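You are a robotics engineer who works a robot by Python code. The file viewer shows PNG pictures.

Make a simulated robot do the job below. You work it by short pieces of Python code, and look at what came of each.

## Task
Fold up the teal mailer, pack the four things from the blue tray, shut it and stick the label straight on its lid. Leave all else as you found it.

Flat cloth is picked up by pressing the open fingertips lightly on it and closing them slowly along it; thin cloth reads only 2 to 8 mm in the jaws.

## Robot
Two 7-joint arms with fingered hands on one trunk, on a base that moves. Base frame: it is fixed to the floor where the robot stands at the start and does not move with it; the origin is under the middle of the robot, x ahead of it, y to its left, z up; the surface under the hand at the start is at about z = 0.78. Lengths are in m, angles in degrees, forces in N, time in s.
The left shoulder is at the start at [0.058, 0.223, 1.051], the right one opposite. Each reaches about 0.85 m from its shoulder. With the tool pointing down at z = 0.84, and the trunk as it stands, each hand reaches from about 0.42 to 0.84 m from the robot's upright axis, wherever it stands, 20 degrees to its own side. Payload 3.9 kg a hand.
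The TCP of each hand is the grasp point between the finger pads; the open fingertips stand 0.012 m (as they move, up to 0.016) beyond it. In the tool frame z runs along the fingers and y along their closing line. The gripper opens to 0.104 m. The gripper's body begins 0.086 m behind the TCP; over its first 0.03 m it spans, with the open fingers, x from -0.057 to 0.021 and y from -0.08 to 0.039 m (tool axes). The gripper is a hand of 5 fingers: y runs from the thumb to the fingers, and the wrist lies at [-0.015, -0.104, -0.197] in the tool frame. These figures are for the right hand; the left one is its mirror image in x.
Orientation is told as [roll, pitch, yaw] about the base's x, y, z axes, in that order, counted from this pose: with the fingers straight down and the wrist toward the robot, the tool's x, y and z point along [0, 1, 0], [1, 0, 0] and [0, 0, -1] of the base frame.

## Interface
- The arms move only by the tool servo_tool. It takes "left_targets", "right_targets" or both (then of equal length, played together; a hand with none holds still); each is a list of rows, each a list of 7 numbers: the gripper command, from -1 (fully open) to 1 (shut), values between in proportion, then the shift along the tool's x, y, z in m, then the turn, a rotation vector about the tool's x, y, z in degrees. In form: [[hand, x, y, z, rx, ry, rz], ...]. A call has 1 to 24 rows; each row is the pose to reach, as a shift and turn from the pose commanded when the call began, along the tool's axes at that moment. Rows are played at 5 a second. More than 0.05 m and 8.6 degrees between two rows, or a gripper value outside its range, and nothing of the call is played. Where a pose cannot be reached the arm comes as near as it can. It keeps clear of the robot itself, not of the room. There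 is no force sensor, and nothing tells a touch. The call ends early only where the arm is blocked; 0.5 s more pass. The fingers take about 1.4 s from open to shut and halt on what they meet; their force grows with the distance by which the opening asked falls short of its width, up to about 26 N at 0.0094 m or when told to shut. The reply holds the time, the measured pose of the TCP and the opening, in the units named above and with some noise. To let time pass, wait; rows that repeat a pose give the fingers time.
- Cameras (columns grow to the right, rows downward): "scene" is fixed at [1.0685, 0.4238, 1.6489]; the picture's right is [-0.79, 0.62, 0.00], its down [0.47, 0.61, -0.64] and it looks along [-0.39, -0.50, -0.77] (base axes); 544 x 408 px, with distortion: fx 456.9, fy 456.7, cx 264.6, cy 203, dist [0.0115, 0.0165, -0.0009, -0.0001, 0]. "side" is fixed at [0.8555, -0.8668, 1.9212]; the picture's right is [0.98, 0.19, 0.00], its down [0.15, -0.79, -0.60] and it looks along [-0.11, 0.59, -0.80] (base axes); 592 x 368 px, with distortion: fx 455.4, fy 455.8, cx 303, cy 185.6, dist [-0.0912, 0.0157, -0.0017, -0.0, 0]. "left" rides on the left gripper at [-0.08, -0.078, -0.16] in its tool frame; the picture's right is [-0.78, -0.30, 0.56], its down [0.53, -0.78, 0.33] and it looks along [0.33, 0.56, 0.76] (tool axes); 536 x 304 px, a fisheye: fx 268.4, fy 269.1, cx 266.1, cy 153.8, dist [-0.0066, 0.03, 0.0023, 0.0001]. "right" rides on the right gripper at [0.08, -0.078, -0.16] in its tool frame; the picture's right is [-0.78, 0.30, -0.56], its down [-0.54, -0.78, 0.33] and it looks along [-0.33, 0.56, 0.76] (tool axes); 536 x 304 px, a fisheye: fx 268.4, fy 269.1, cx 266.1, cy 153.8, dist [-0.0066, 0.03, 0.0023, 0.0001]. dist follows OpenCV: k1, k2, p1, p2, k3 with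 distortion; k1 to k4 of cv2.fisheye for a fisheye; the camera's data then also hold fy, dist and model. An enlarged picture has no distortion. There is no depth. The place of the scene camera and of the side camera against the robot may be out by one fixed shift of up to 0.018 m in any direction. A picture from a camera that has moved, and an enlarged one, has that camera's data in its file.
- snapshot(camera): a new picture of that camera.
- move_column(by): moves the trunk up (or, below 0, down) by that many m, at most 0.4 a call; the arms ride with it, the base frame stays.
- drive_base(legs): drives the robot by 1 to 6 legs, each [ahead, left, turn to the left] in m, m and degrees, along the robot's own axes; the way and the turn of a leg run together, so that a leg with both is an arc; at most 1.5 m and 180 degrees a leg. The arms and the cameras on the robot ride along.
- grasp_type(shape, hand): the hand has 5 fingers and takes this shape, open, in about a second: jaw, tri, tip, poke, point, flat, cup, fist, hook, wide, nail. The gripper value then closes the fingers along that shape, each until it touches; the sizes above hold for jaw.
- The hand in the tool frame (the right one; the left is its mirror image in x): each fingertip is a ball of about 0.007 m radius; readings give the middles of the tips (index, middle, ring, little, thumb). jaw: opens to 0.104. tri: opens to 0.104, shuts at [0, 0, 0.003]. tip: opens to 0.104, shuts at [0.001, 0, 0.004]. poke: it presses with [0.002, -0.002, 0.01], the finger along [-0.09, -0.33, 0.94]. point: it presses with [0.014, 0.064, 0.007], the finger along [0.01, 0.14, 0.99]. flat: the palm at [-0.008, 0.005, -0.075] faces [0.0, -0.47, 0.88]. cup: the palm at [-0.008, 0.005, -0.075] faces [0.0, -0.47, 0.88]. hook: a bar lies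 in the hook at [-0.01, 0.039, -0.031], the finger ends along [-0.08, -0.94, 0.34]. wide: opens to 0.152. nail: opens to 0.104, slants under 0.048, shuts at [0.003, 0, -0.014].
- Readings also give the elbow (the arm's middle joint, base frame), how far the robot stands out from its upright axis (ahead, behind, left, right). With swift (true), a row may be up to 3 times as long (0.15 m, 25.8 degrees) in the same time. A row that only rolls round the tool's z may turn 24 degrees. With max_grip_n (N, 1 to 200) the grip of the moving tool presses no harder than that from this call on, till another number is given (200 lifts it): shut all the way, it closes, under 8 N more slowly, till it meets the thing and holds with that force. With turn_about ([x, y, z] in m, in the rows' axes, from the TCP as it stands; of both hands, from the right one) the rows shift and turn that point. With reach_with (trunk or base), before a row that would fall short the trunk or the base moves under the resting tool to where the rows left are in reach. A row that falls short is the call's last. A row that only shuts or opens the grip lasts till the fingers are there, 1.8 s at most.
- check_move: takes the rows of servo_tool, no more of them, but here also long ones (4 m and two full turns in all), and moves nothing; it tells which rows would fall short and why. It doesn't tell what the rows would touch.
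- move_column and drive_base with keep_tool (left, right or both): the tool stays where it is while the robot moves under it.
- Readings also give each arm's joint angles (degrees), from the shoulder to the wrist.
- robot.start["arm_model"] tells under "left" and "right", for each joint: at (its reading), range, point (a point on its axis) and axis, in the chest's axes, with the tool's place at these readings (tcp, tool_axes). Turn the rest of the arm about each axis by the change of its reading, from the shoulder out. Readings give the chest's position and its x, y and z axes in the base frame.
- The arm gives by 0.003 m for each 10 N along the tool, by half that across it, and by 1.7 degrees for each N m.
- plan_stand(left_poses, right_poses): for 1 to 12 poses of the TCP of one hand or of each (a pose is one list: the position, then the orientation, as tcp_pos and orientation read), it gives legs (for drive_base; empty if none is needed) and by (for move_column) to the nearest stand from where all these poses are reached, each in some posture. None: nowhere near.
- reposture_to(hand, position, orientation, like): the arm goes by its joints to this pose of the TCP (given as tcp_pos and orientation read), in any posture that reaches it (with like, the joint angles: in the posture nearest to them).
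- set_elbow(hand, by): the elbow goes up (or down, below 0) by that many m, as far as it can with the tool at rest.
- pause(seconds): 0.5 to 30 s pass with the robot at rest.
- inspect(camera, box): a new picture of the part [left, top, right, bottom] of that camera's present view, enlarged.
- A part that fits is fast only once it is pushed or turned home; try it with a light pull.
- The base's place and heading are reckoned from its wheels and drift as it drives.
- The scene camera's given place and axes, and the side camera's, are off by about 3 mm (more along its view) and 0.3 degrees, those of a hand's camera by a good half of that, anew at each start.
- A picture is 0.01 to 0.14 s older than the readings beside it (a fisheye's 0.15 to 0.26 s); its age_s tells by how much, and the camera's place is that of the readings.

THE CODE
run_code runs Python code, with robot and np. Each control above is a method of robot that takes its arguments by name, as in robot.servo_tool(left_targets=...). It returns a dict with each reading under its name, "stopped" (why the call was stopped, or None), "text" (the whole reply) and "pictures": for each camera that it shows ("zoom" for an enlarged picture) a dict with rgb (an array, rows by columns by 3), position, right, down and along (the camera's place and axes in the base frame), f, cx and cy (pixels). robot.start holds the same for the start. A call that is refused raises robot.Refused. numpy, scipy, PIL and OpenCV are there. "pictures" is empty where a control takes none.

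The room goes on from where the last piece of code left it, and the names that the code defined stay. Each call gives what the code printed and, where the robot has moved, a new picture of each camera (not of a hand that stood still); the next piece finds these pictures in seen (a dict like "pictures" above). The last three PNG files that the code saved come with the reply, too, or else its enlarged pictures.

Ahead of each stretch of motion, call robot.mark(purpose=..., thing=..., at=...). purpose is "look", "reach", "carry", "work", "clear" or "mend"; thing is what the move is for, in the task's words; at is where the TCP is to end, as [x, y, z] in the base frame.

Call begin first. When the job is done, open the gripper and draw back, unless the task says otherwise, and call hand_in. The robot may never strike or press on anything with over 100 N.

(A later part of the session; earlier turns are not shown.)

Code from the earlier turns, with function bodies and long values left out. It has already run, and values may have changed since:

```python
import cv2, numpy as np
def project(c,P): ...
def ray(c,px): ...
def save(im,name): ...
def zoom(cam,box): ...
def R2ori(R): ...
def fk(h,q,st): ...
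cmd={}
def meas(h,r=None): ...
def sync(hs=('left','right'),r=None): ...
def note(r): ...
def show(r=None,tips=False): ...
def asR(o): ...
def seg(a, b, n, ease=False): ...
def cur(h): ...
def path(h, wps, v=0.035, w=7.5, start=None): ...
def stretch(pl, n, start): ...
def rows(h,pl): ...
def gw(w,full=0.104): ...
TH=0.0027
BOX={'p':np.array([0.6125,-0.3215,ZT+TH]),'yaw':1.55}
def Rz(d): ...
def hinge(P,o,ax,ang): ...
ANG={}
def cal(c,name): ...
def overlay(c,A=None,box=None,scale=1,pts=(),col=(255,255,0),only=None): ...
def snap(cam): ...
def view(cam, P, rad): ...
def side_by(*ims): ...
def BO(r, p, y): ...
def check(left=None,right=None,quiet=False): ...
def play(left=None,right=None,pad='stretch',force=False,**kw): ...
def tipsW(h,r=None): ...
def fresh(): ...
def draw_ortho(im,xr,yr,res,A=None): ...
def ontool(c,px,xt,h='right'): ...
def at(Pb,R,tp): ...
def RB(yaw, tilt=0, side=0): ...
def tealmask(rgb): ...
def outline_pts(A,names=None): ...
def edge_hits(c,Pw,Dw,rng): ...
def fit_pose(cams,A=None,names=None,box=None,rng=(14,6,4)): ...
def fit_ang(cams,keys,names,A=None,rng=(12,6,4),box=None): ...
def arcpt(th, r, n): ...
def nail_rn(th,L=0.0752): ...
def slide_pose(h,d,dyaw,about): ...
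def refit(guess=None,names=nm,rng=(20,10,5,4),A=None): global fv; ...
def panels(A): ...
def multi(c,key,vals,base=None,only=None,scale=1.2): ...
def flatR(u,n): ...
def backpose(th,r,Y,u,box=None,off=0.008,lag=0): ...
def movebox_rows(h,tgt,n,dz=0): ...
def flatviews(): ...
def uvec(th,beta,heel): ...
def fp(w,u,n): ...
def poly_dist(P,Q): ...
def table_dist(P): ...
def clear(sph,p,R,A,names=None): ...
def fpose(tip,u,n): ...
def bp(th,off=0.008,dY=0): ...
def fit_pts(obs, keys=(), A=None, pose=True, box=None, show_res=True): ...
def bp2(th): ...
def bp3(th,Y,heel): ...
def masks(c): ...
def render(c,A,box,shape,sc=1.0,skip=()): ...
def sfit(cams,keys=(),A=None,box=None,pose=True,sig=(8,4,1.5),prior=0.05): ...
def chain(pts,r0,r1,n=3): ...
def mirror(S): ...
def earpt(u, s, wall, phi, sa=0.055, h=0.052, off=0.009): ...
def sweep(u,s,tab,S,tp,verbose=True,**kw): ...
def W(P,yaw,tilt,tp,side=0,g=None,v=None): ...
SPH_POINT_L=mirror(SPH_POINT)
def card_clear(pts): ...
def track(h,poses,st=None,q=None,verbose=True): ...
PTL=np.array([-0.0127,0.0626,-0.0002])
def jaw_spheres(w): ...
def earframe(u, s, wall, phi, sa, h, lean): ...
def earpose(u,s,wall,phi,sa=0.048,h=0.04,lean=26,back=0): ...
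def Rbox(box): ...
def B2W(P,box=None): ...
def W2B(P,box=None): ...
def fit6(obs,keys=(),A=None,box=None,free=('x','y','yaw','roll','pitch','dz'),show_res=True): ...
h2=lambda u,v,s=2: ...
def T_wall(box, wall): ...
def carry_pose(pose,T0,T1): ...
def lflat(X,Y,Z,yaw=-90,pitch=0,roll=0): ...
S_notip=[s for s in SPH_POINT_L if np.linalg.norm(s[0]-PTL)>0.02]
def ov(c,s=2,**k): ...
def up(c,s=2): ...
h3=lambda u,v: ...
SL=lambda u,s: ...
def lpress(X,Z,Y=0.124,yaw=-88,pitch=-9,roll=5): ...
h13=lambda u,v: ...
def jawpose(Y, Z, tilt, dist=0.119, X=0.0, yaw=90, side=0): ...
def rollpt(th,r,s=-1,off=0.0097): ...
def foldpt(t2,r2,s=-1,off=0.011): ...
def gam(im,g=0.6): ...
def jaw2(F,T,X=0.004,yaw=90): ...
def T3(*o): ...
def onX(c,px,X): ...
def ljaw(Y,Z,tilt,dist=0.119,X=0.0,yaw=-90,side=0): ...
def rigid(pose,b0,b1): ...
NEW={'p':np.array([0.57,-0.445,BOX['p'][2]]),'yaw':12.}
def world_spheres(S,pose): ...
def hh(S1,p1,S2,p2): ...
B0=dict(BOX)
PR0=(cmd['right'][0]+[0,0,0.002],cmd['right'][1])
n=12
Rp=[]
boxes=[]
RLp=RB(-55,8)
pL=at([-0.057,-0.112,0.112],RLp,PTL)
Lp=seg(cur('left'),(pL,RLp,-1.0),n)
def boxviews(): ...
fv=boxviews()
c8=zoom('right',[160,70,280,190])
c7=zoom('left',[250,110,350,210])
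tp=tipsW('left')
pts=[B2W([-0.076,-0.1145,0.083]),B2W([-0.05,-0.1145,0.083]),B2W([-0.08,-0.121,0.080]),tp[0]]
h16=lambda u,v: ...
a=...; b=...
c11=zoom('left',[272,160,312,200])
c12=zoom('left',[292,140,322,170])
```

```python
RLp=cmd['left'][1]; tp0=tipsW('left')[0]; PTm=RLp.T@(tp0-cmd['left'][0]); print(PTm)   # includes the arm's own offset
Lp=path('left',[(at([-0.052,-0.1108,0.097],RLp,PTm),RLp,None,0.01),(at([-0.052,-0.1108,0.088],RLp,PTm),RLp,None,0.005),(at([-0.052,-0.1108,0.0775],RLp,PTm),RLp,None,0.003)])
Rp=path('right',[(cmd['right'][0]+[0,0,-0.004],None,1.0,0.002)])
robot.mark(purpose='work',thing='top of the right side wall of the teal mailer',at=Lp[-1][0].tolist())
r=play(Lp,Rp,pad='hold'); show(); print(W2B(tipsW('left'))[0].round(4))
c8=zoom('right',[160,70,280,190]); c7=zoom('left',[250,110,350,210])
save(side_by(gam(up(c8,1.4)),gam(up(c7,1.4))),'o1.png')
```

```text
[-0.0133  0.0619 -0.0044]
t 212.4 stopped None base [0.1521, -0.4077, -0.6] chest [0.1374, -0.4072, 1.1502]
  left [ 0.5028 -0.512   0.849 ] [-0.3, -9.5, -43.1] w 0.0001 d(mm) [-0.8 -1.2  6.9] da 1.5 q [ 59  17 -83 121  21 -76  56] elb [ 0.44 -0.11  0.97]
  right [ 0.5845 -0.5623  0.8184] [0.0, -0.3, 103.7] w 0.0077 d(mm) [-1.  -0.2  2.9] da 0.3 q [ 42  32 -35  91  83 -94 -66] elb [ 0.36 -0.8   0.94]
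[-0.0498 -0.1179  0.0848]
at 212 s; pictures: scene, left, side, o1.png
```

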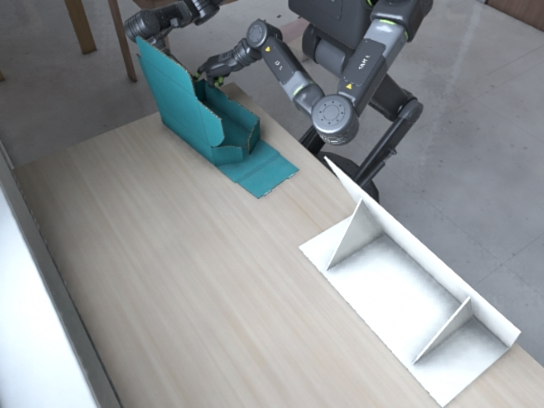

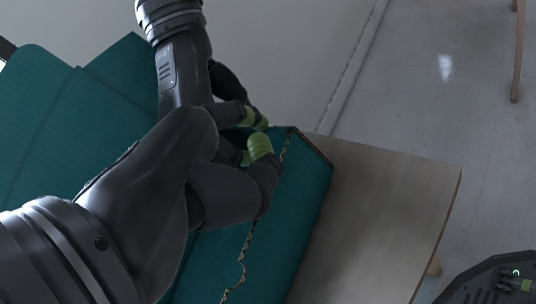

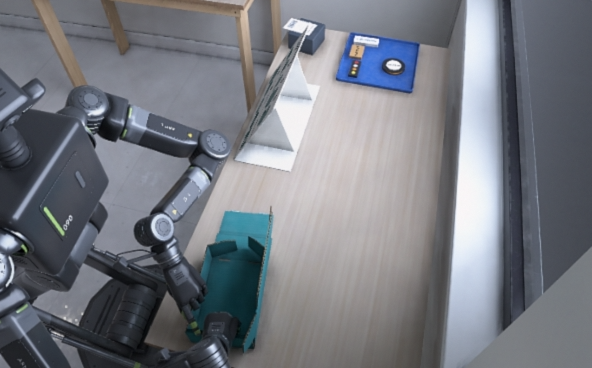

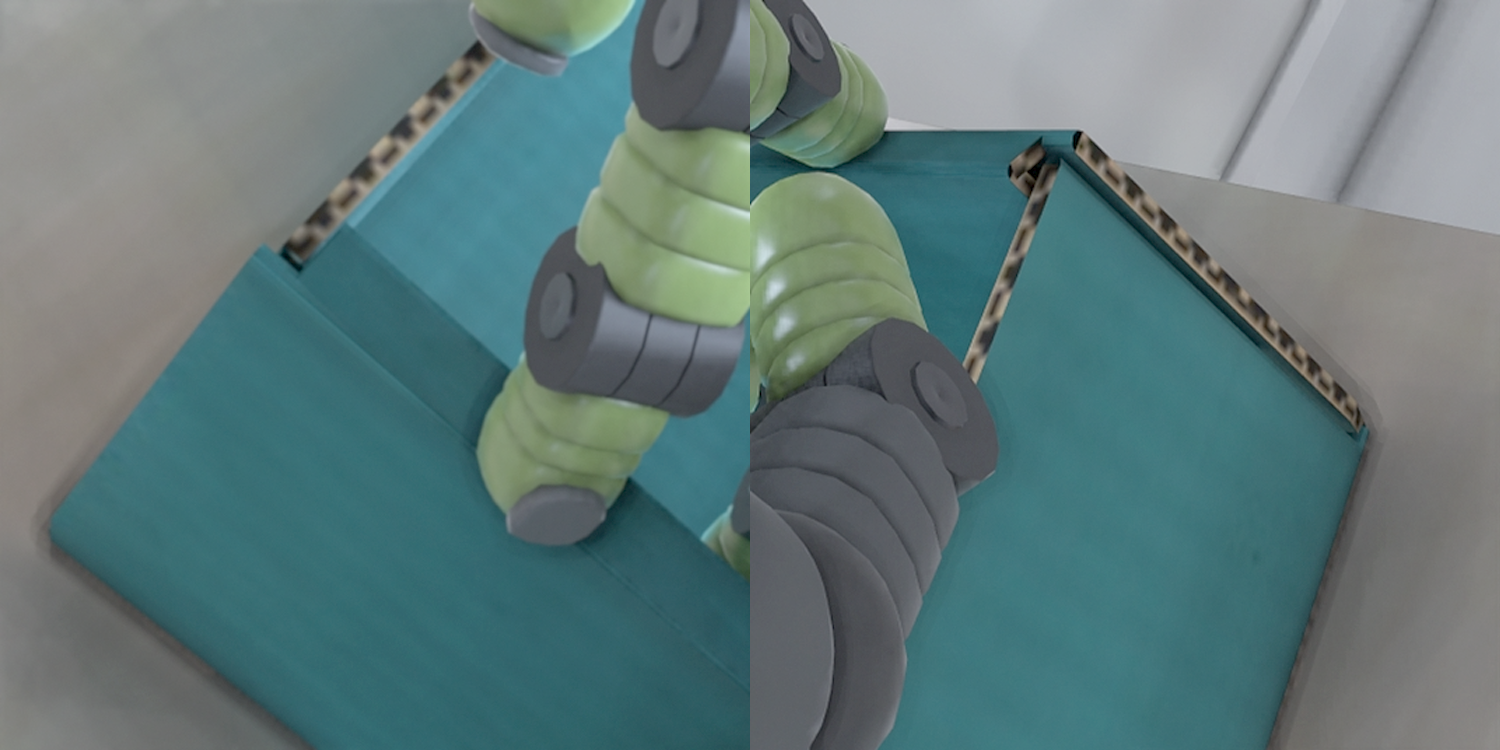

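```python
h14=lambda u,v:h2(u,v,1.4)
for k,a,b in [('outer top',(262,247),(1080-750,132)),('spine inner',(346,224),(1010-750,170)),('spine outer',(298,275),(1043-750,137)),('base corner',(52,528),(1365-750,428))]:
    print(k,W2B(T3((c8,h14(*a)),(c7,h14(*b)))).round(4))
print(r['text'])
c2=cal(zoom('side',[180,300,270,368]),'side'); c1=cal(zoom('scene',[180,60,260,130]),'scene')
save(side_by(gam(up(c1,1.3)),gam(up(c2,1.3))),'o1.png')
```

```text
outer top [-0.0818 -0.1172  0.0788]
spine inner [-0.0774 -0.1107  0.0818]
spine outer [-0.0774 -0.1166  0.0788]
base corner [-0.0809 -0.1176  0.0037]
time: 212.4
left_tcp_pos: [0.5028, -0.512, 0.849]
left_orientation: [-0.3, -9.5, -43.1]
left_width: 0.0001
left_shape: point
left_fingertips: [[-0.0149, 0.0685, -0.0019], [0.01, -0.0074, -0.0572], [0.0247, -0.0107, -0.0637], [0.037, -0.0094, -0.067], [-0.018, 0.0302, -0.0263]]
left_joint angles: [58.8, 16.7, -82.9, 120.7, 21.4, -75.6, 56.0]
left_elbow: [0.444, -0.1101, 0.9715]
right_tcp_pos: [0.5845, -0.5623, 0.8184]
right_orientation: [0.0, -0.3, 103.7]
right_width: 0.0077
right_shape: jaw
right_fingertips: [[0.0046, 0.0111, 0.003], [-0.0107, 0.0089, 0.0028], [-0.0278, 0.0086, -0.0019], [-0.0426, 0.0082, -0.0132], [0.0001, -0.0076, 0.0007]]
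right_joint angles: [42.5, 32.4, -34.8, 91.2, 82.6, -93.7, -66.3]
right_elbow: [0.365, -0.7992, 0.94]
left joints allow a turn about the tool's z of: [230.0, -50.0]
right joints allow a turn about the tool's z of: [140.0, -130.0]
trunk travel left (down, up): [-0.266, 0.125]
robot x, y, heading: [0.1521, -0.4077, -0.6]
stands out: [0.533, 0.387, 0.359, 0.469]
chest position: [0.1374, -0.4072, 1.1502]
chest axes: [[0.9983, -0.0055, -0.0582], [0.0055, 1.0, 0.001], [0.0582, -0.0013, 0.9983]]
at 212 s; pictures: o1.png
```

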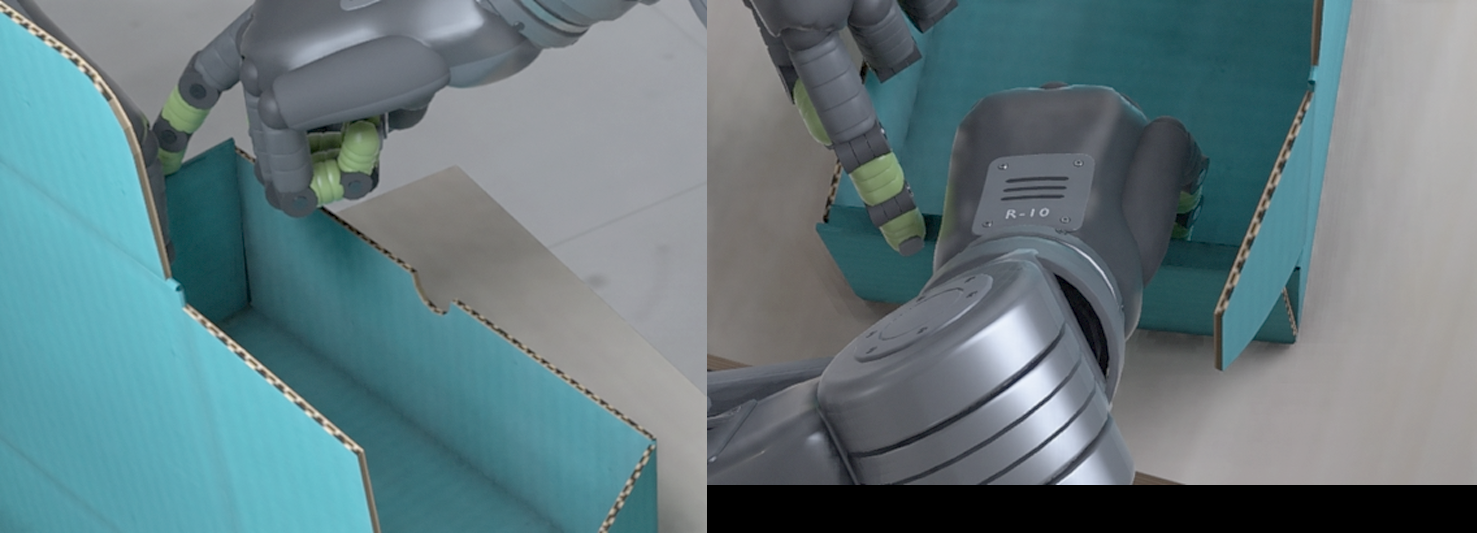

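```python
ey=Rbox(BOX)[:,1]
pl,Rl=cmd['left']; pr,Rr=cmd['right']
robot.mark(purpose='work',thing='top of the right side wall of the teal mailer',at=(pl+ey*0.005+[0,0,-0.004]).tolist())
r=play(right=[(pr+[0,0,0.002],Rr,1.0)]*2,max_grip_n=6)
r=play(left=path('left',[(pl+ey*0.005+[0,0,-0.004],Rl,None,0.002)])); show(tips=True); print(W2B(tipsW('left'))[0].round(4))
c8=zoom('right',[160,70,280,190]); c7=zoom('left',[250,110,350,210])
save(side_by(gam(up(c8,1.4)),gam(up(c7,1.4))),'o1.png')
```

```text
t 214.7 stopped None base [0.1521, -0.4077, -0.6] chest [0.1368, -0.4093, 1.1516]
  left [ 0.504  -0.5105  0.8514] [-0.5, -10.2, -43.5] w 0.0001 d(mm) [ 0.9 -4.7 13.3] da 2.3 q [ 58  18 -83 121  21 -74  56] elb [ 0.44 -0.1   0.97]
    tips [[-0.0147, 0.0657, -0.0021], [0.01, -0.0074, -0.0572], [0.0247, -0.0107, -0.0637], [0.037, -0.0094, -0.067], [-0.018, 0.0302, -0.0263]]
  right [ 0.5845 -0.562   0.8186] [0.1, -0.3, 103.8] w 0.0091 d(mm) [-1.   0.1  1.1] da 0.3 q [ 42  32 -35  91  83 -94 -66] elb [ 0.37 -0.8   0.94]
    tips [[0.0064, 0.0115, 0.0044], [-0.0107, 0.01, 0.0029], [-0.0273, 0.0079, -0.0003], [-0.043, 0.009, -0.0126], [0.0006, -0.0102, 0.002]]
[-0.0507 -0.1144  0.0877]
at 215 s; pictures: scene, side, o1.png
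```

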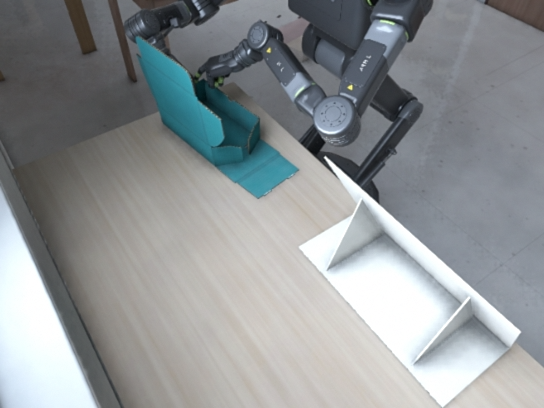

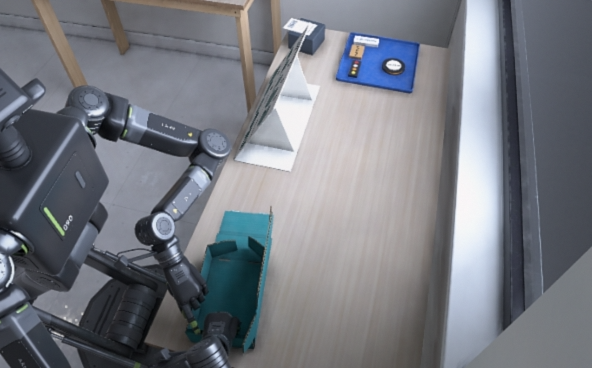

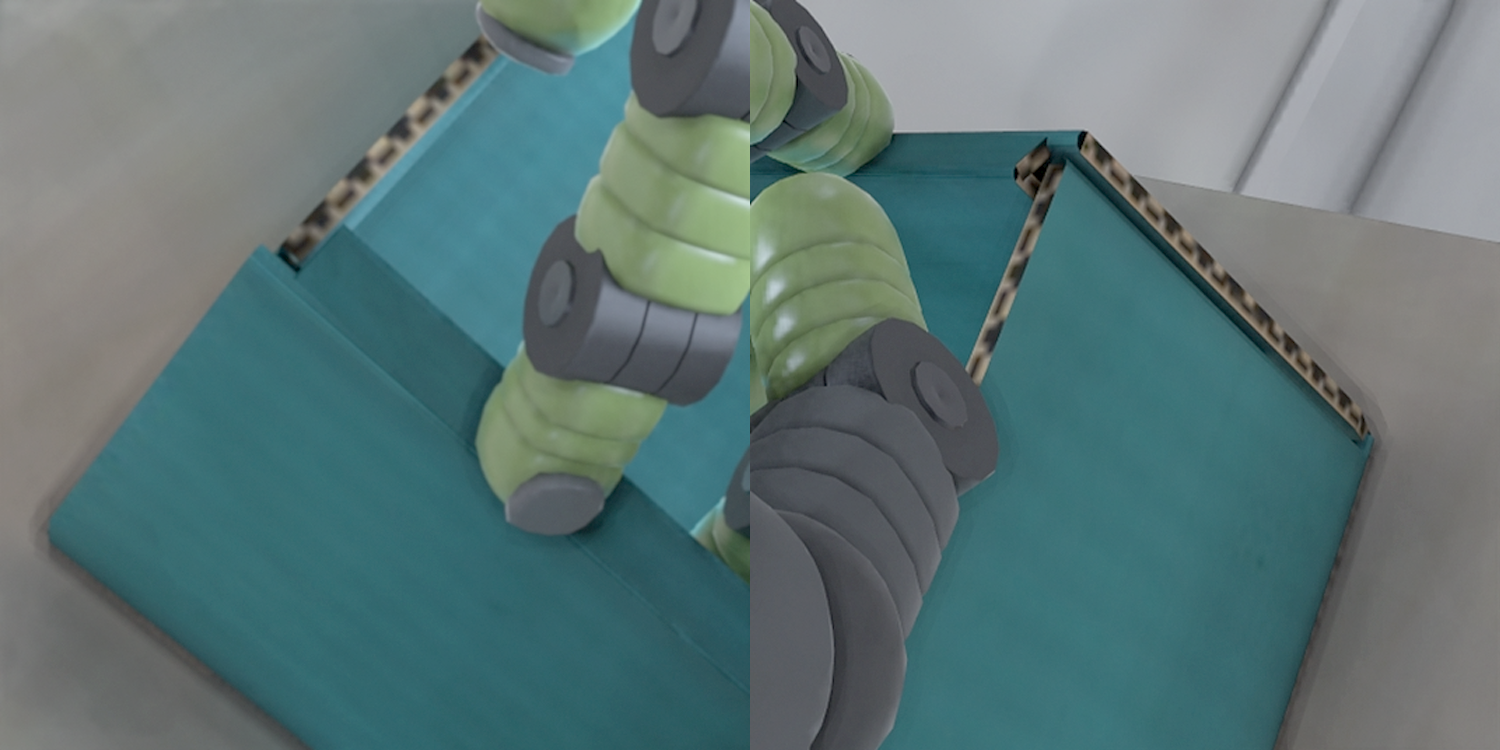

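```python
A={**ANG,'F':90,'B':87,'eFL':72,'eBL':48}
def search(track_pts,key,A,yaws,tilts=(-5,5,15,25),sides=(-15,0,15),Z=0.056):
    best=[]
    for yaw in yaws:
        for tilt in tilts:
            for side in sides:
                R=RB(yaw,tilt,side); m=1e9; worst=None
                for Y,X,phi in track_pts:
                    p=at([X,Y,Z],R,PTL); c=clear(S_notip,p,R,{**A,key:phi},names=('wL','lid','eFL','F','B','eBL','tuck'))
                    k=min(c,key=c.get)
                    if c[k]<m: m=c[k]; worst=(k,Y)
                best.append((m,yaw,tilt,side,worst))
    best.sort(reverse=True); print(*best[:6],sep='\n')
search([(0.175,0.038,48),(0.12,0.036,100),(0.09,0.041,135),(0.066,0.052,163)],'eBL',A,(-75,-60,-45,-30))
print()
search([(0.145,-0.036,72),(0.115,-0.036,105),(0.09,-0.041,135),(0.066,-0.054,165)],'eFL',{**A,'eBL':86},(-105,-90,-75,-60,-45))
```

```text
(9, -30, 5, -15, ('eFL', 0.09))
(9, -45, 5, 0, ('eBL', 0.12))
(6, -30, 5, 0, ('eFL', 0.12))
(6, -30, -5, 0, ('eBL', 0.09))
(6, -30, -5, -15, ('eBL', 0.09))
(6, -45, 5, 15, ('eBL', 0.12))

(8, -75, -5, -15, ('eFL', 0.115))
(8, -105, 5, 0, ('eBL', 0.09))
(7, -90, 15, 0, ('eFL', 0.066))
(7, -90, 5, 0, ('eFL', 0.066))
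(7, -105, 15, 15, ('eFL', 0.09))
(6, -90, 25, 0, ('eBL', 0.066))
at 215 s; pictures: none, as the robot has not moved
```

```python
RLe=RB(-45,5); pl,Rl=cmd['left']
wp=[(pl+[0,0,0.04],Rl,None,0.02),(at([-0.02,0.05,0.125],RB(-50,7),PTL),RB(-50,7),None,0.045),(at([0.012,0.185,0.105],RLe,PTL),RLe,None,0.04)]
Lp=path('left',wp); print(len(Lp))
for q in Lp: print(hh(SPH_POINT_L,q,jaw_spheres(0.008),cmd['right']),{k:v for k,v in clear(SPH_POINT_L,q[0],q[1],A).items() if v<20},end=' ')
track('left',Lp[2::3])
robot.mark(purpose='reach',thing='rear left ear of the teal mailer',at=Lp[-1][0].tolist())
r=play(Lp); show()
c7=view('left',B2W([0,-0.114,0.01]),0.07)
save(gam(up(c7,2),0.5),'o1.png')
```

```text
10
14 {'eFR': 12, 'oR': 8, 'iR': 6} 12 {} 14 {} 41 {} 77 {} 113 {} 143 {} 173 {} 204 {} 236 {}   e 0.000 0.0 [ 63.  24. -79. 127.  30. -77.  53.] elb [ 0.44 -0.07  1.  ] wr [ 0.42 -0.37  1.06] card 0.095
  e 0.000 0.0 [ 62.  49. -72. 135.  44. -65.  41.] elb [0.38 0.05 1.03] wr [ 0.44 -0.25  1.08] card 0.136
  e 0.000 0.0 [ 60.  68. -71. 133.  53. -51.  30.] elb [0.3  0.11 1.08] wr [ 0.45 -0.15  1.07] card 0.156
t 217.9 stopped None base [0.152, -0.4076, -0.6] chest [0.1365, -0.4059, 1.1503]
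  left [ 0.5365 -0.2105  0.8779] [-0.2, -5.2, -39.8] w 0.0001 d(mm) [0.4 1.4 1.1] da 0.3 q [ 60  73 -72 132  57 -46  25] elb [0.28 0.12 1.1 ]
  right [ 0.584  -0.5611  0.8188] [0.0, -0.2, 103.8] w 0.008 d(mm) [-1.5  1.   1.3] da 0.2 q [ 42  32 -35  91  83 -94 -66] elb [ 0.36 -0.8   0.94]
at 218 s; pictures: scene, left, side, o1.png
```

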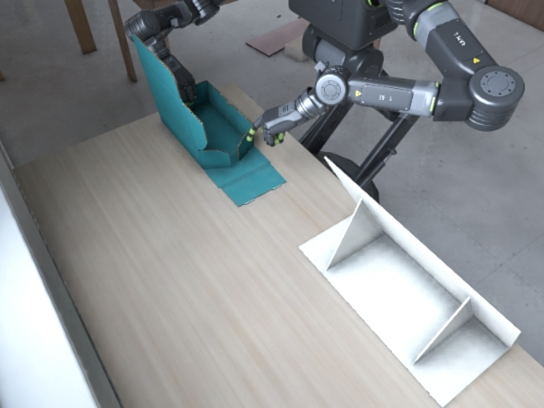

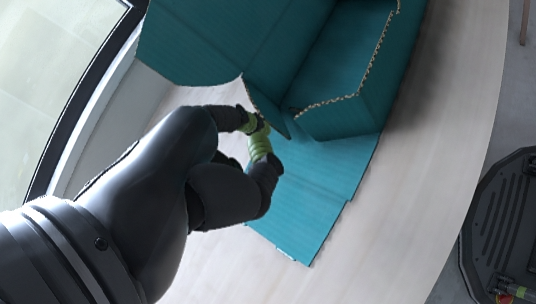

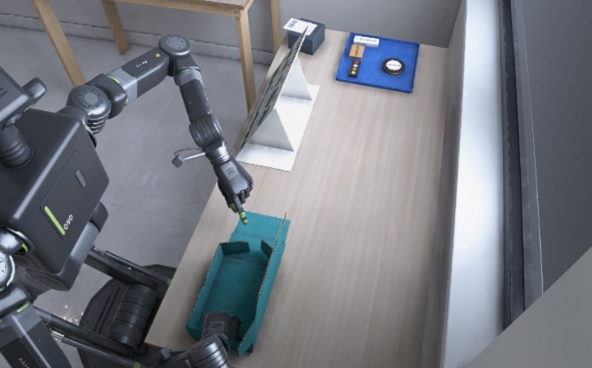

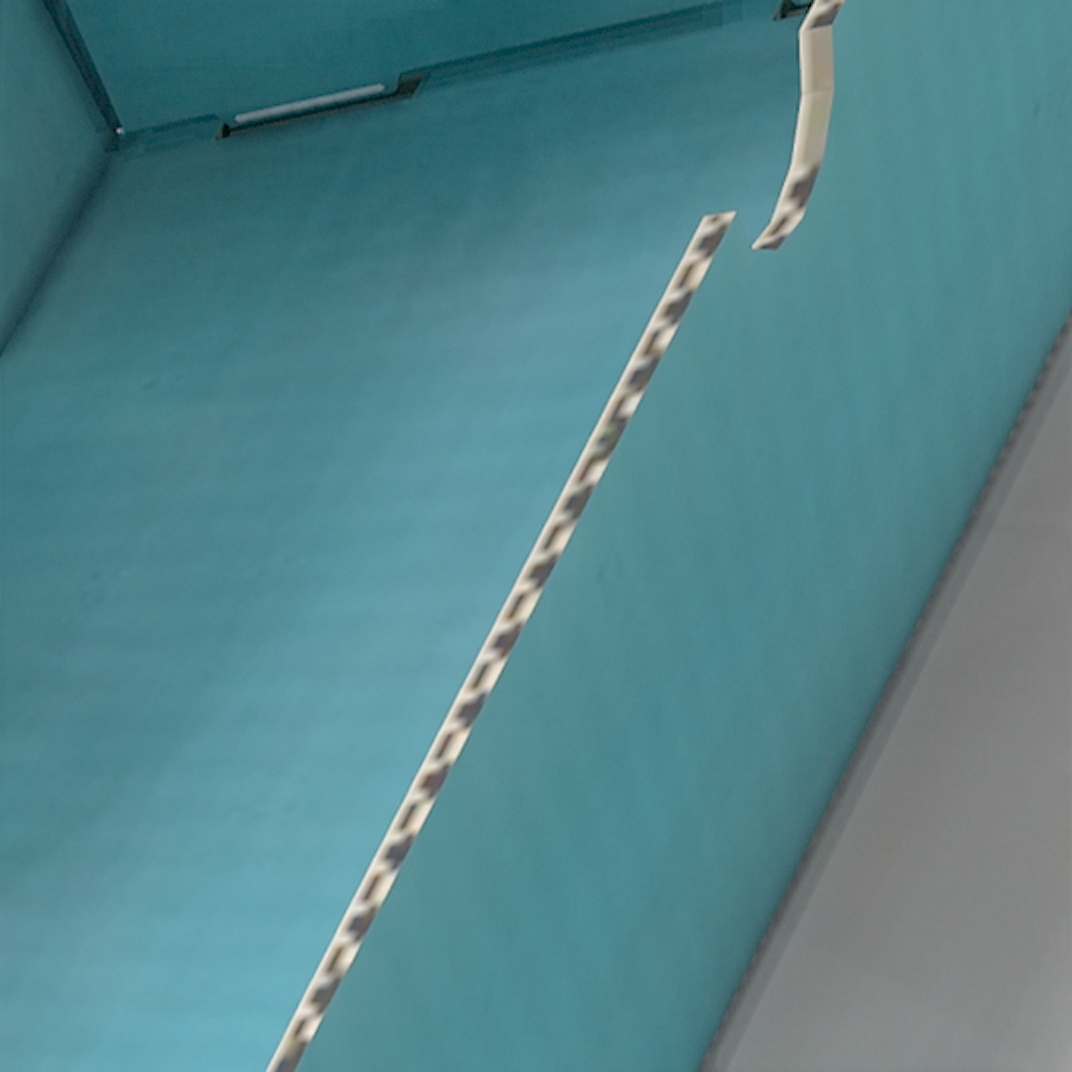

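```python
fv=boxviews(); b,a=sfit(fv,('B','eFL','lid'),box={**BOX,'yaw':12.,'p':BOX['p']+[-0.012,0,0]})
BOX.update(b); ANG.update(a)
c=snap('left'); uv=project(c,B2W([0.042,-0.114,0.003])); print(uv)
c11=zoom('left',[uv[0]-20,max(uv[1]-14,0),uv[0]+20,max(uv[1]-14,0)+28])
pts=[B2W([0.058,-0.1125,TH]),B2W([0.026,-0.1125,TH]),B2W([0.058,-0.117,TH]),B2W([0.026,-0.117,TH]),B2W([0.026,-0.117,TH+0.005])]
save(gam(ov(c11,2.4,pts=pts,only=()),0.5),'o1.png'); print(W2B(c11['position']))
```

```text
sfit [ 0.5964 -0.4463  0.7802] -2.66 {'B': 86.8, 'eFL': 73.2, 'lid': -4.2} cost 839
[355.1607  -2.3535]
[-0.1919  0.225   0.2531]
at 218 s; pictures: o1.png
```

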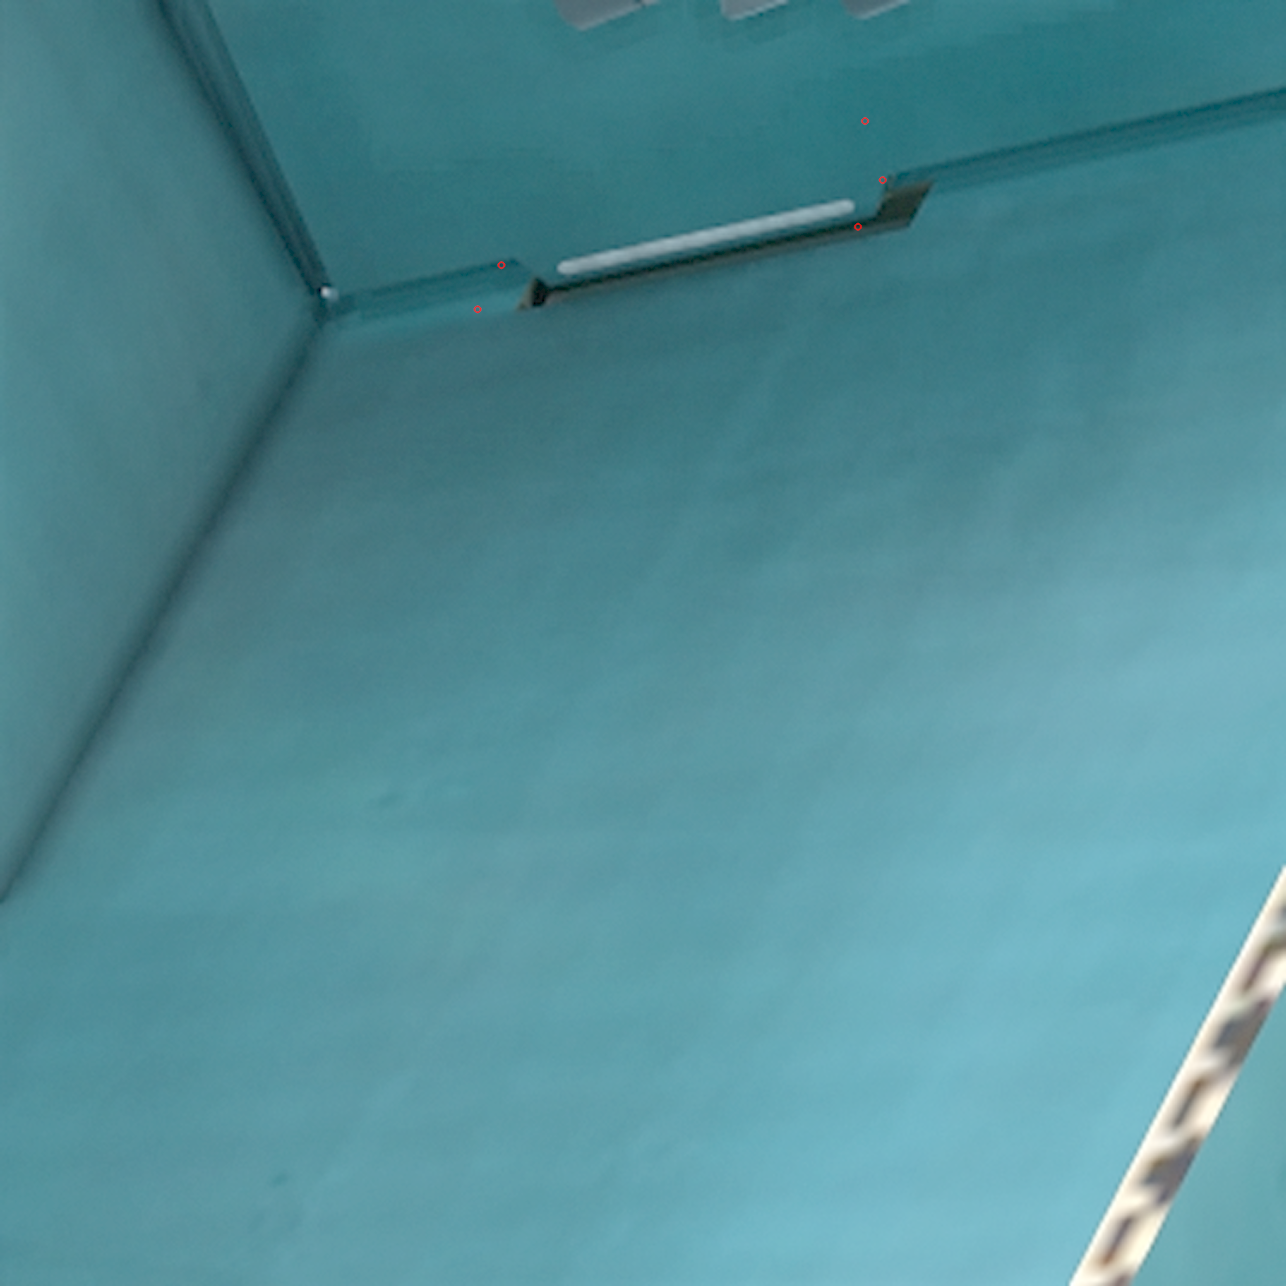

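```python
pr,Rr=cmd['right']
box11=[uv[0]-22,0,uv[0]+26,30]
robot.mark(purpose='work',thing='right inner wall of the teal mailer',at=pr.tolist())
r=play(right=[(pr,Rr,gw(0.0145))]*2); show(tips=True)
c11=zoom('left',box11); c8=zoom('right',[130,70,280,220])
save(gam(up(c11,2),0.5),'o1.png'); save(gam(up(c8,1.6)),'o2.png')
```

```text
t 219.7 stopped None base [0.1521, -0.4077, -0.6] chest [0.1367, -0.4058, 1.1503]
  left [ 0.5367 -0.2103  0.8779] [-0.1, -5.2, -39.8] w 0.0001 d(mm) [0.6 1.6 1.1] da 0.2 q [ 60  73 -72 132  57 -46  25] elb [0.28 0.12 1.09]
    tips [[-0.0133, 0.0618, 0.0001], [0.01, -0.0074, -0.0572], [0.0247, -0.0107, -0.0637], [0.037, -0.0094, -0.067], [-0.018, 0.0302, -0.0263]]
  right [ 0.5855 -0.5613  0.8172] [0.0, -0.2, 103.8] w 0.0155 d(mm) [ 0.   0.8 -0.3] da 0.2 q [ 42  32 -35  91  83 -94 -67] elb [ 0.37 -0.8   0.94]
    tips [[0.0071, 0.0159, 0.0051], [-0.0117, 0.0114, 0.0027], [-0.027, 0.0111, 0.0001], [-0.0434, 0.0117, -0.0115], [0.0006, -0.0148, 0.003]]
at 220 s; pictures: scene, right, side, o1.png, o2.png
```

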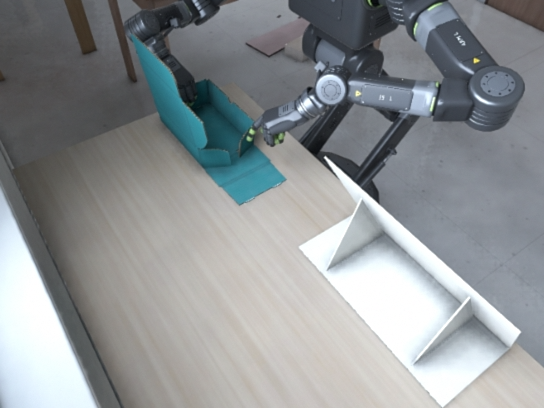

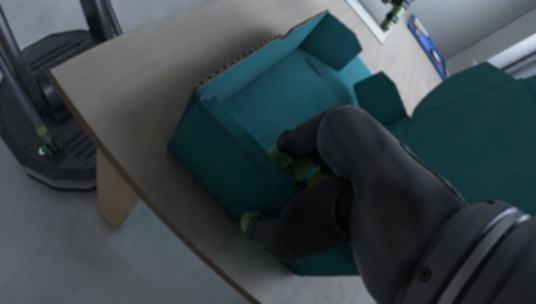

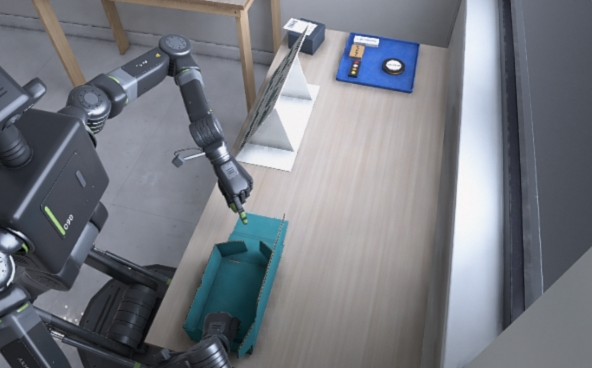

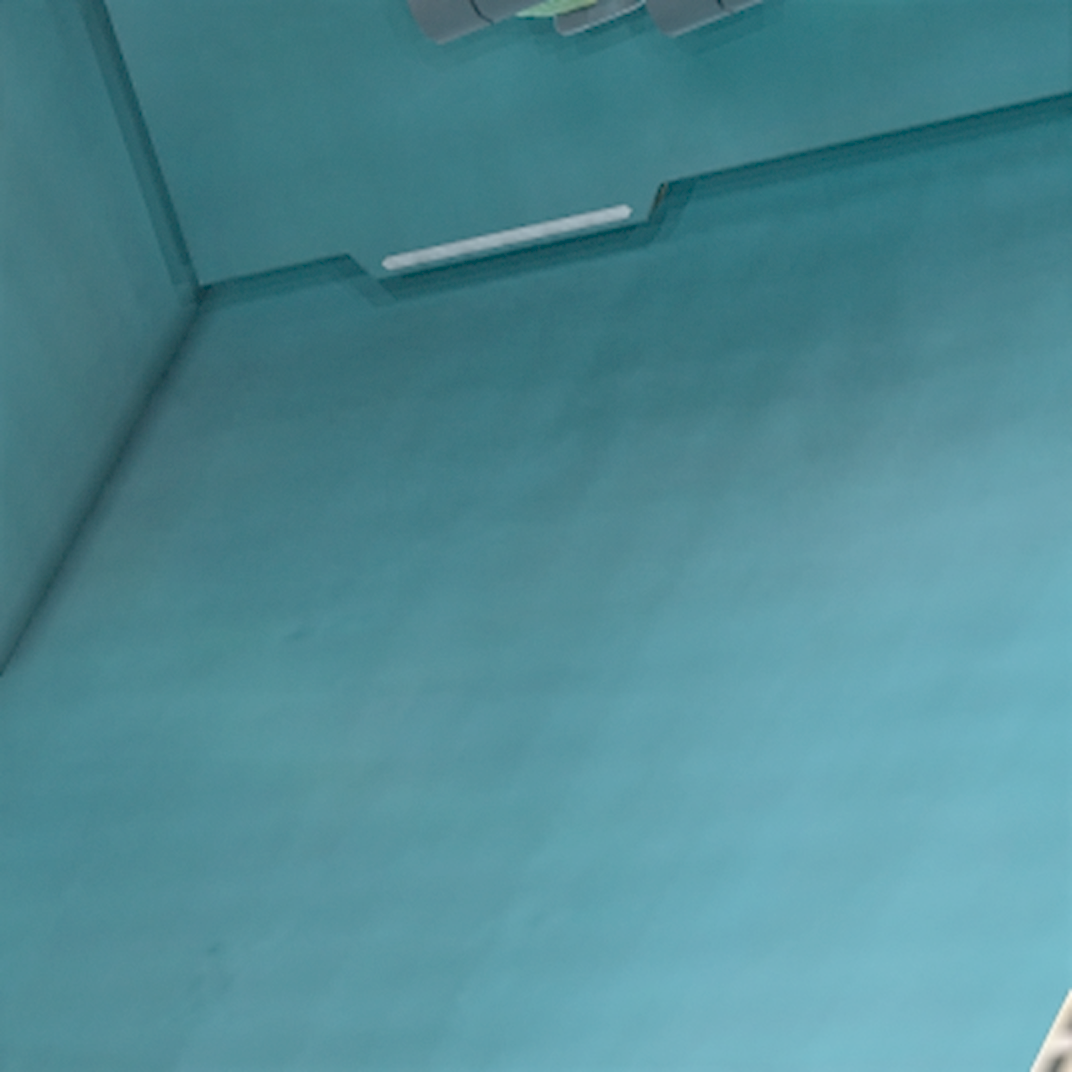

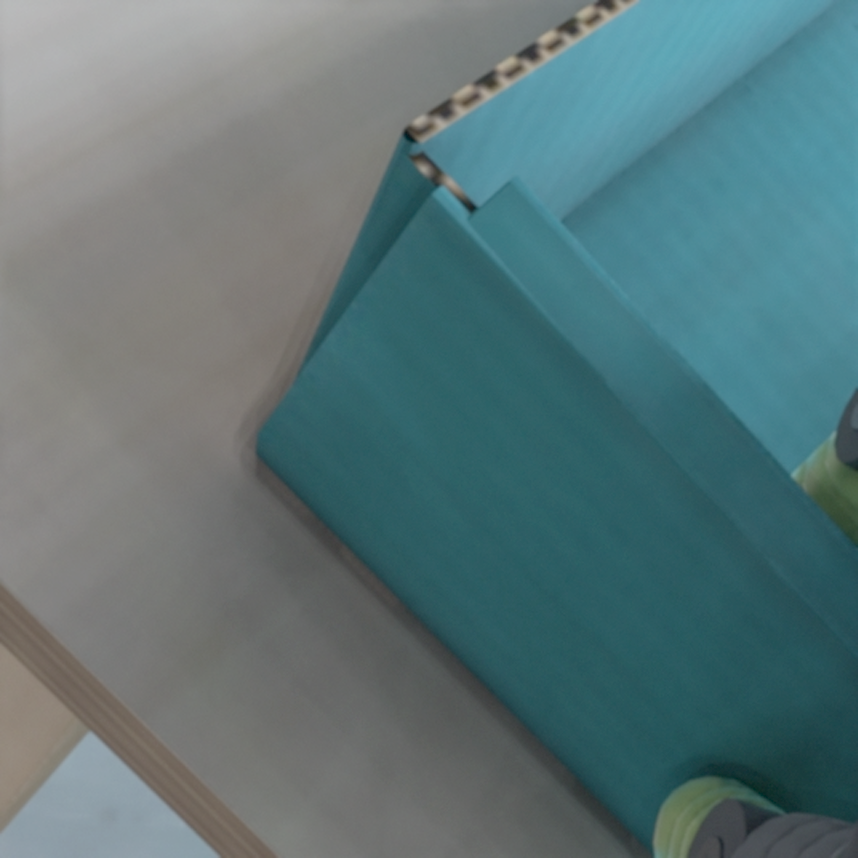

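```python
fv=boxviews(); b,a=sfit(fv,('F','B','eFL','lid'))
BOX.update(b); ANG.update(a)
print(W2B(tipsW('right')).round(4),W2B(cmd['right'][0]),R2ori(cmd['right'][1]))
def rlean(X,Y,Z,lean,yaw=96,tilt=0):
    R=RB(yaw,tilt,-lean); return B2W([X,Y,Z]),R
for lean in (30,35):
    p,R=rlean(0.005,-0.1165,0.026,lean); print(lean,R2ori(R),'wrist',W2B(p+R@[-0.015,-0.104,-0.197]).round(3),'palm',W2B(p+R@[0.012,0.003,-0.076]).round(3),clear(jaw_spheres(0.008),p,R,{**ANG,'iR':180})); track('right',[(p,R)])
c8=zoom('right',[200,60,440,300]); save(gam(up(c8,1.6),0.5),'o1.png')
c2=cal(zoom('scene',[150,20,270,150]),'scene'); save(gam(up(c2,1.6),0.7),'o2.png')
```

```text
sfit [ 0.5933 -0.4507  0.7802] -2.4 {'F': 86.1, 'B': 84.1, 'eFL': 69.5, 'lid': -1.2} cost 839
[[-0.0144 -0.0976  0.0347]
 [ 0.0049 -0.0967  0.037 ]
 [ 0.0197 -0.0927  0.0396]
 [ 0.0353 -0.0876  0.0512]
 [ 0.0004 -0.1252  0.0366]] [-0.0031 -0.1116  0.04  ] [  0.       0.     103.7916]
30 [-30.       0.      93.6048] wrist [-0.069 -0.229  0.204] palm [-0.043 -0.119  0.086] {'base': 10, 'F': 27, 'eFL': 198, 'eFR': 6, 'B': 44, 'eBL': 197, 'eBR': 1, 'lid': 49, 'tuck': 136, 'wL': 189, 'wR': 51, 'oL': 194, 'iL': 274, 'oR': 0, 'iR': 0, 'table': 13}
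  e 0.000 0.0 [ 20.  39. -24. 113.  65. -66. -71.] elb [ 0.26 -0.83  0.91] wr [ 0.51 -0.68  0.98] card 0.645
35 [-35.       0.      93.6048] wrist [-0.084 -0.23   0.196] palm [-0.048 -0.119  0.081] {'base': 10, 'F': 20, 'eFL': 198, 'eFR': 4, 'B': 47, 'eBL': 199, 'eBR': 1, 'lid': 51, 'tuck': 145, 'wL': 192, 'wR': 53, 'oL': 194, 'iL': 274, 'oR': 0, 'iR': -1, 'table': 13}
  e 0.000 0.0 [ 16.  39. -22. 115.  63. -61. -74.] elb [ 0.25 -0.83  0.9 ] wr [ 0.5  -0.68  0.97] card 0.647
at 220 s; pictures: o1.png, o2.png
```

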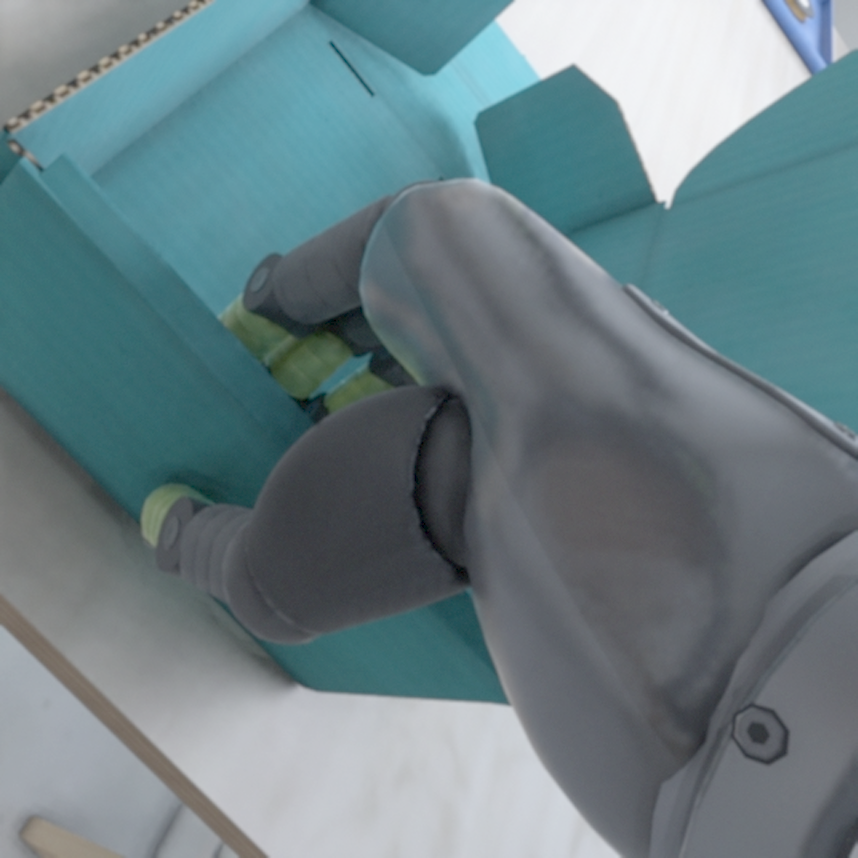

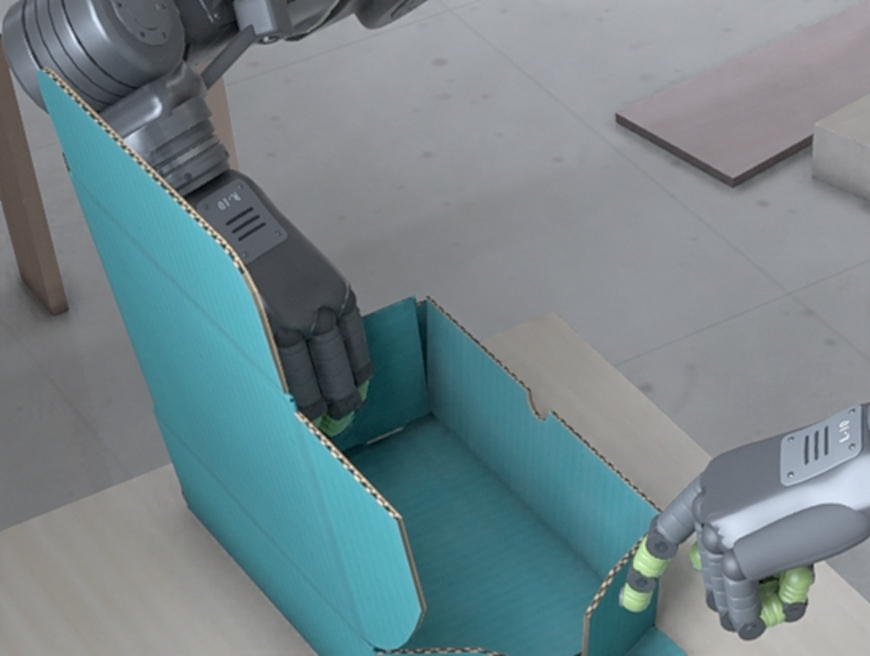

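```python
pm,Rm=meas('right')
def rdir(c,px):
    d=ray(c,px); return d[1] if isinstance(d,tuple) else d
for px in [(365,300),(385,345),(415,378),(440,390),(400,392),(330,420),(275,480),(255,520),(470,570)]:
    o=Rm.T@(c8['position']-pm); d=Rm.T@rdir(c8,h16(*px))
    print(px,[ (o+d*(x-o[0])/d[0]).round(4)[1:].tolist() for x in (0.0,0.008,0.016)])
```

```text
(365, 300) [[0.0318, -0.0512], [0.021, -0.0621], [0.0102, -0.073]]
(385, 345) [[0.0149, -0.0614], [0.0057, -0.0713], [-0.0034, -0.0813]]
(415, 378) [[0.0031, -0.0719], [-0.0049, -0.0808], [-0.0129, -0.0896]]
(440, 390) [[-0.0018, -0.0786], [-0.0093, -0.0869], [-0.0168, -0.0951]]
(400, 392) [[0.001, -0.0686], [-0.0068, -0.0778], [-0.0146, -0.087]]
(330, 420) [[0.0002, -0.0492], [-0.0075, -0.0604], [-0.0152, -0.0715]]
(275, 480) [[-0.011, -0.0353], [-0.0176, -0.0478], [-0.0242, -0.0603]]
(255, 520) [[-0.0197, -0.0321], [-0.0255, -0.0449], [-0.0312, -0.0577]]
(470, 570) [[-0.0356, -0.0896], [-0.0398, -0.0968], [-0.0439, -0.1039]]
at 220 s; pictures: none, as the robot has not moved
```

```python
p1,R1=rlean(0.004,-0.1145,0.031,35,yaw=94)
Rp=path('right',[(p1,R1,gw(0.0145),0.004)],w=5)+[(p1,R1,1.0)]
robot.mark(purpose='work',thing='right inner wall of the teal mailer',at=p1.tolist())
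r=play(right=Rp,max_grip_n=10); show(tips=True)
fv=boxviews(); b,a=sfit(fv,('F','B','lid'))
BOX.update(b); ANG.update(a); print(W2B(tipsW('right')).round(4),W2B(meas('right')[0]))
c11=zoom('left',[320,0,400,40]); c8=snap('right')
save(gam(up(c11,2),0.5),'o1.png'); save(gam(up(c8,2)),'o2.png')
```

```text
t 222.9 stopped None base [0.1521, -0.4077, -0.6] chest [0.136, -0.4061, 1.1502]
  left [ 0.5361 -0.2105  0.8781] [-0.1, -5.2, -39.8] w 0.0001 d(mm) [0.  1.4 1.3] da 0.2 q [ 60  73 -72 132  57 -46  25] elb [0.28 0.12 1.09]
    tips [[-0.0133, 0.0618, 0.0001], [0.01, -0.0074, -0.0572], [0.0247, -0.0107, -0.0637], [0.037, -0.0094, -0.067], [-0.018, 0.0302, -0.0263]]
  right [ 0.5919 -0.5652  0.8081] [-34.8, 0.1, 92.0] w 0.0098 d(mm) [-0.6  0.  -0.4] da 0.5 q [ 17  42 -26 117  61 -59 -69] elb [ 0.25 -0.84  0.91]
    tips [[0.0061, 0.0102, 0.0042], [-0.0111, 0.0104, 0.0028], [-0.0281, 0.0082, -0.0001], [-0.0427, 0.0087, -0.0115], [0.0003, -0.009, 0.0021]]
sfit [ 0.5997 -0.4505  0.7802] -2.29 {'F': 85.8, 'B': 84.6, 'lid': -2.0} cost 792
[[-0.0066 -0.105   0.0237]
 [ 0.0066 -0.1038  0.0346]
 [ 0.0191 -0.105   0.0467]
 [ 0.0245 -0.1041  0.0644]
 [-0.0016 -0.1239  0.0287]] [-0.0033 -0.115   0.0306]
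at 223 s; pictures: scene, right, side, o1.png, o2.png
```

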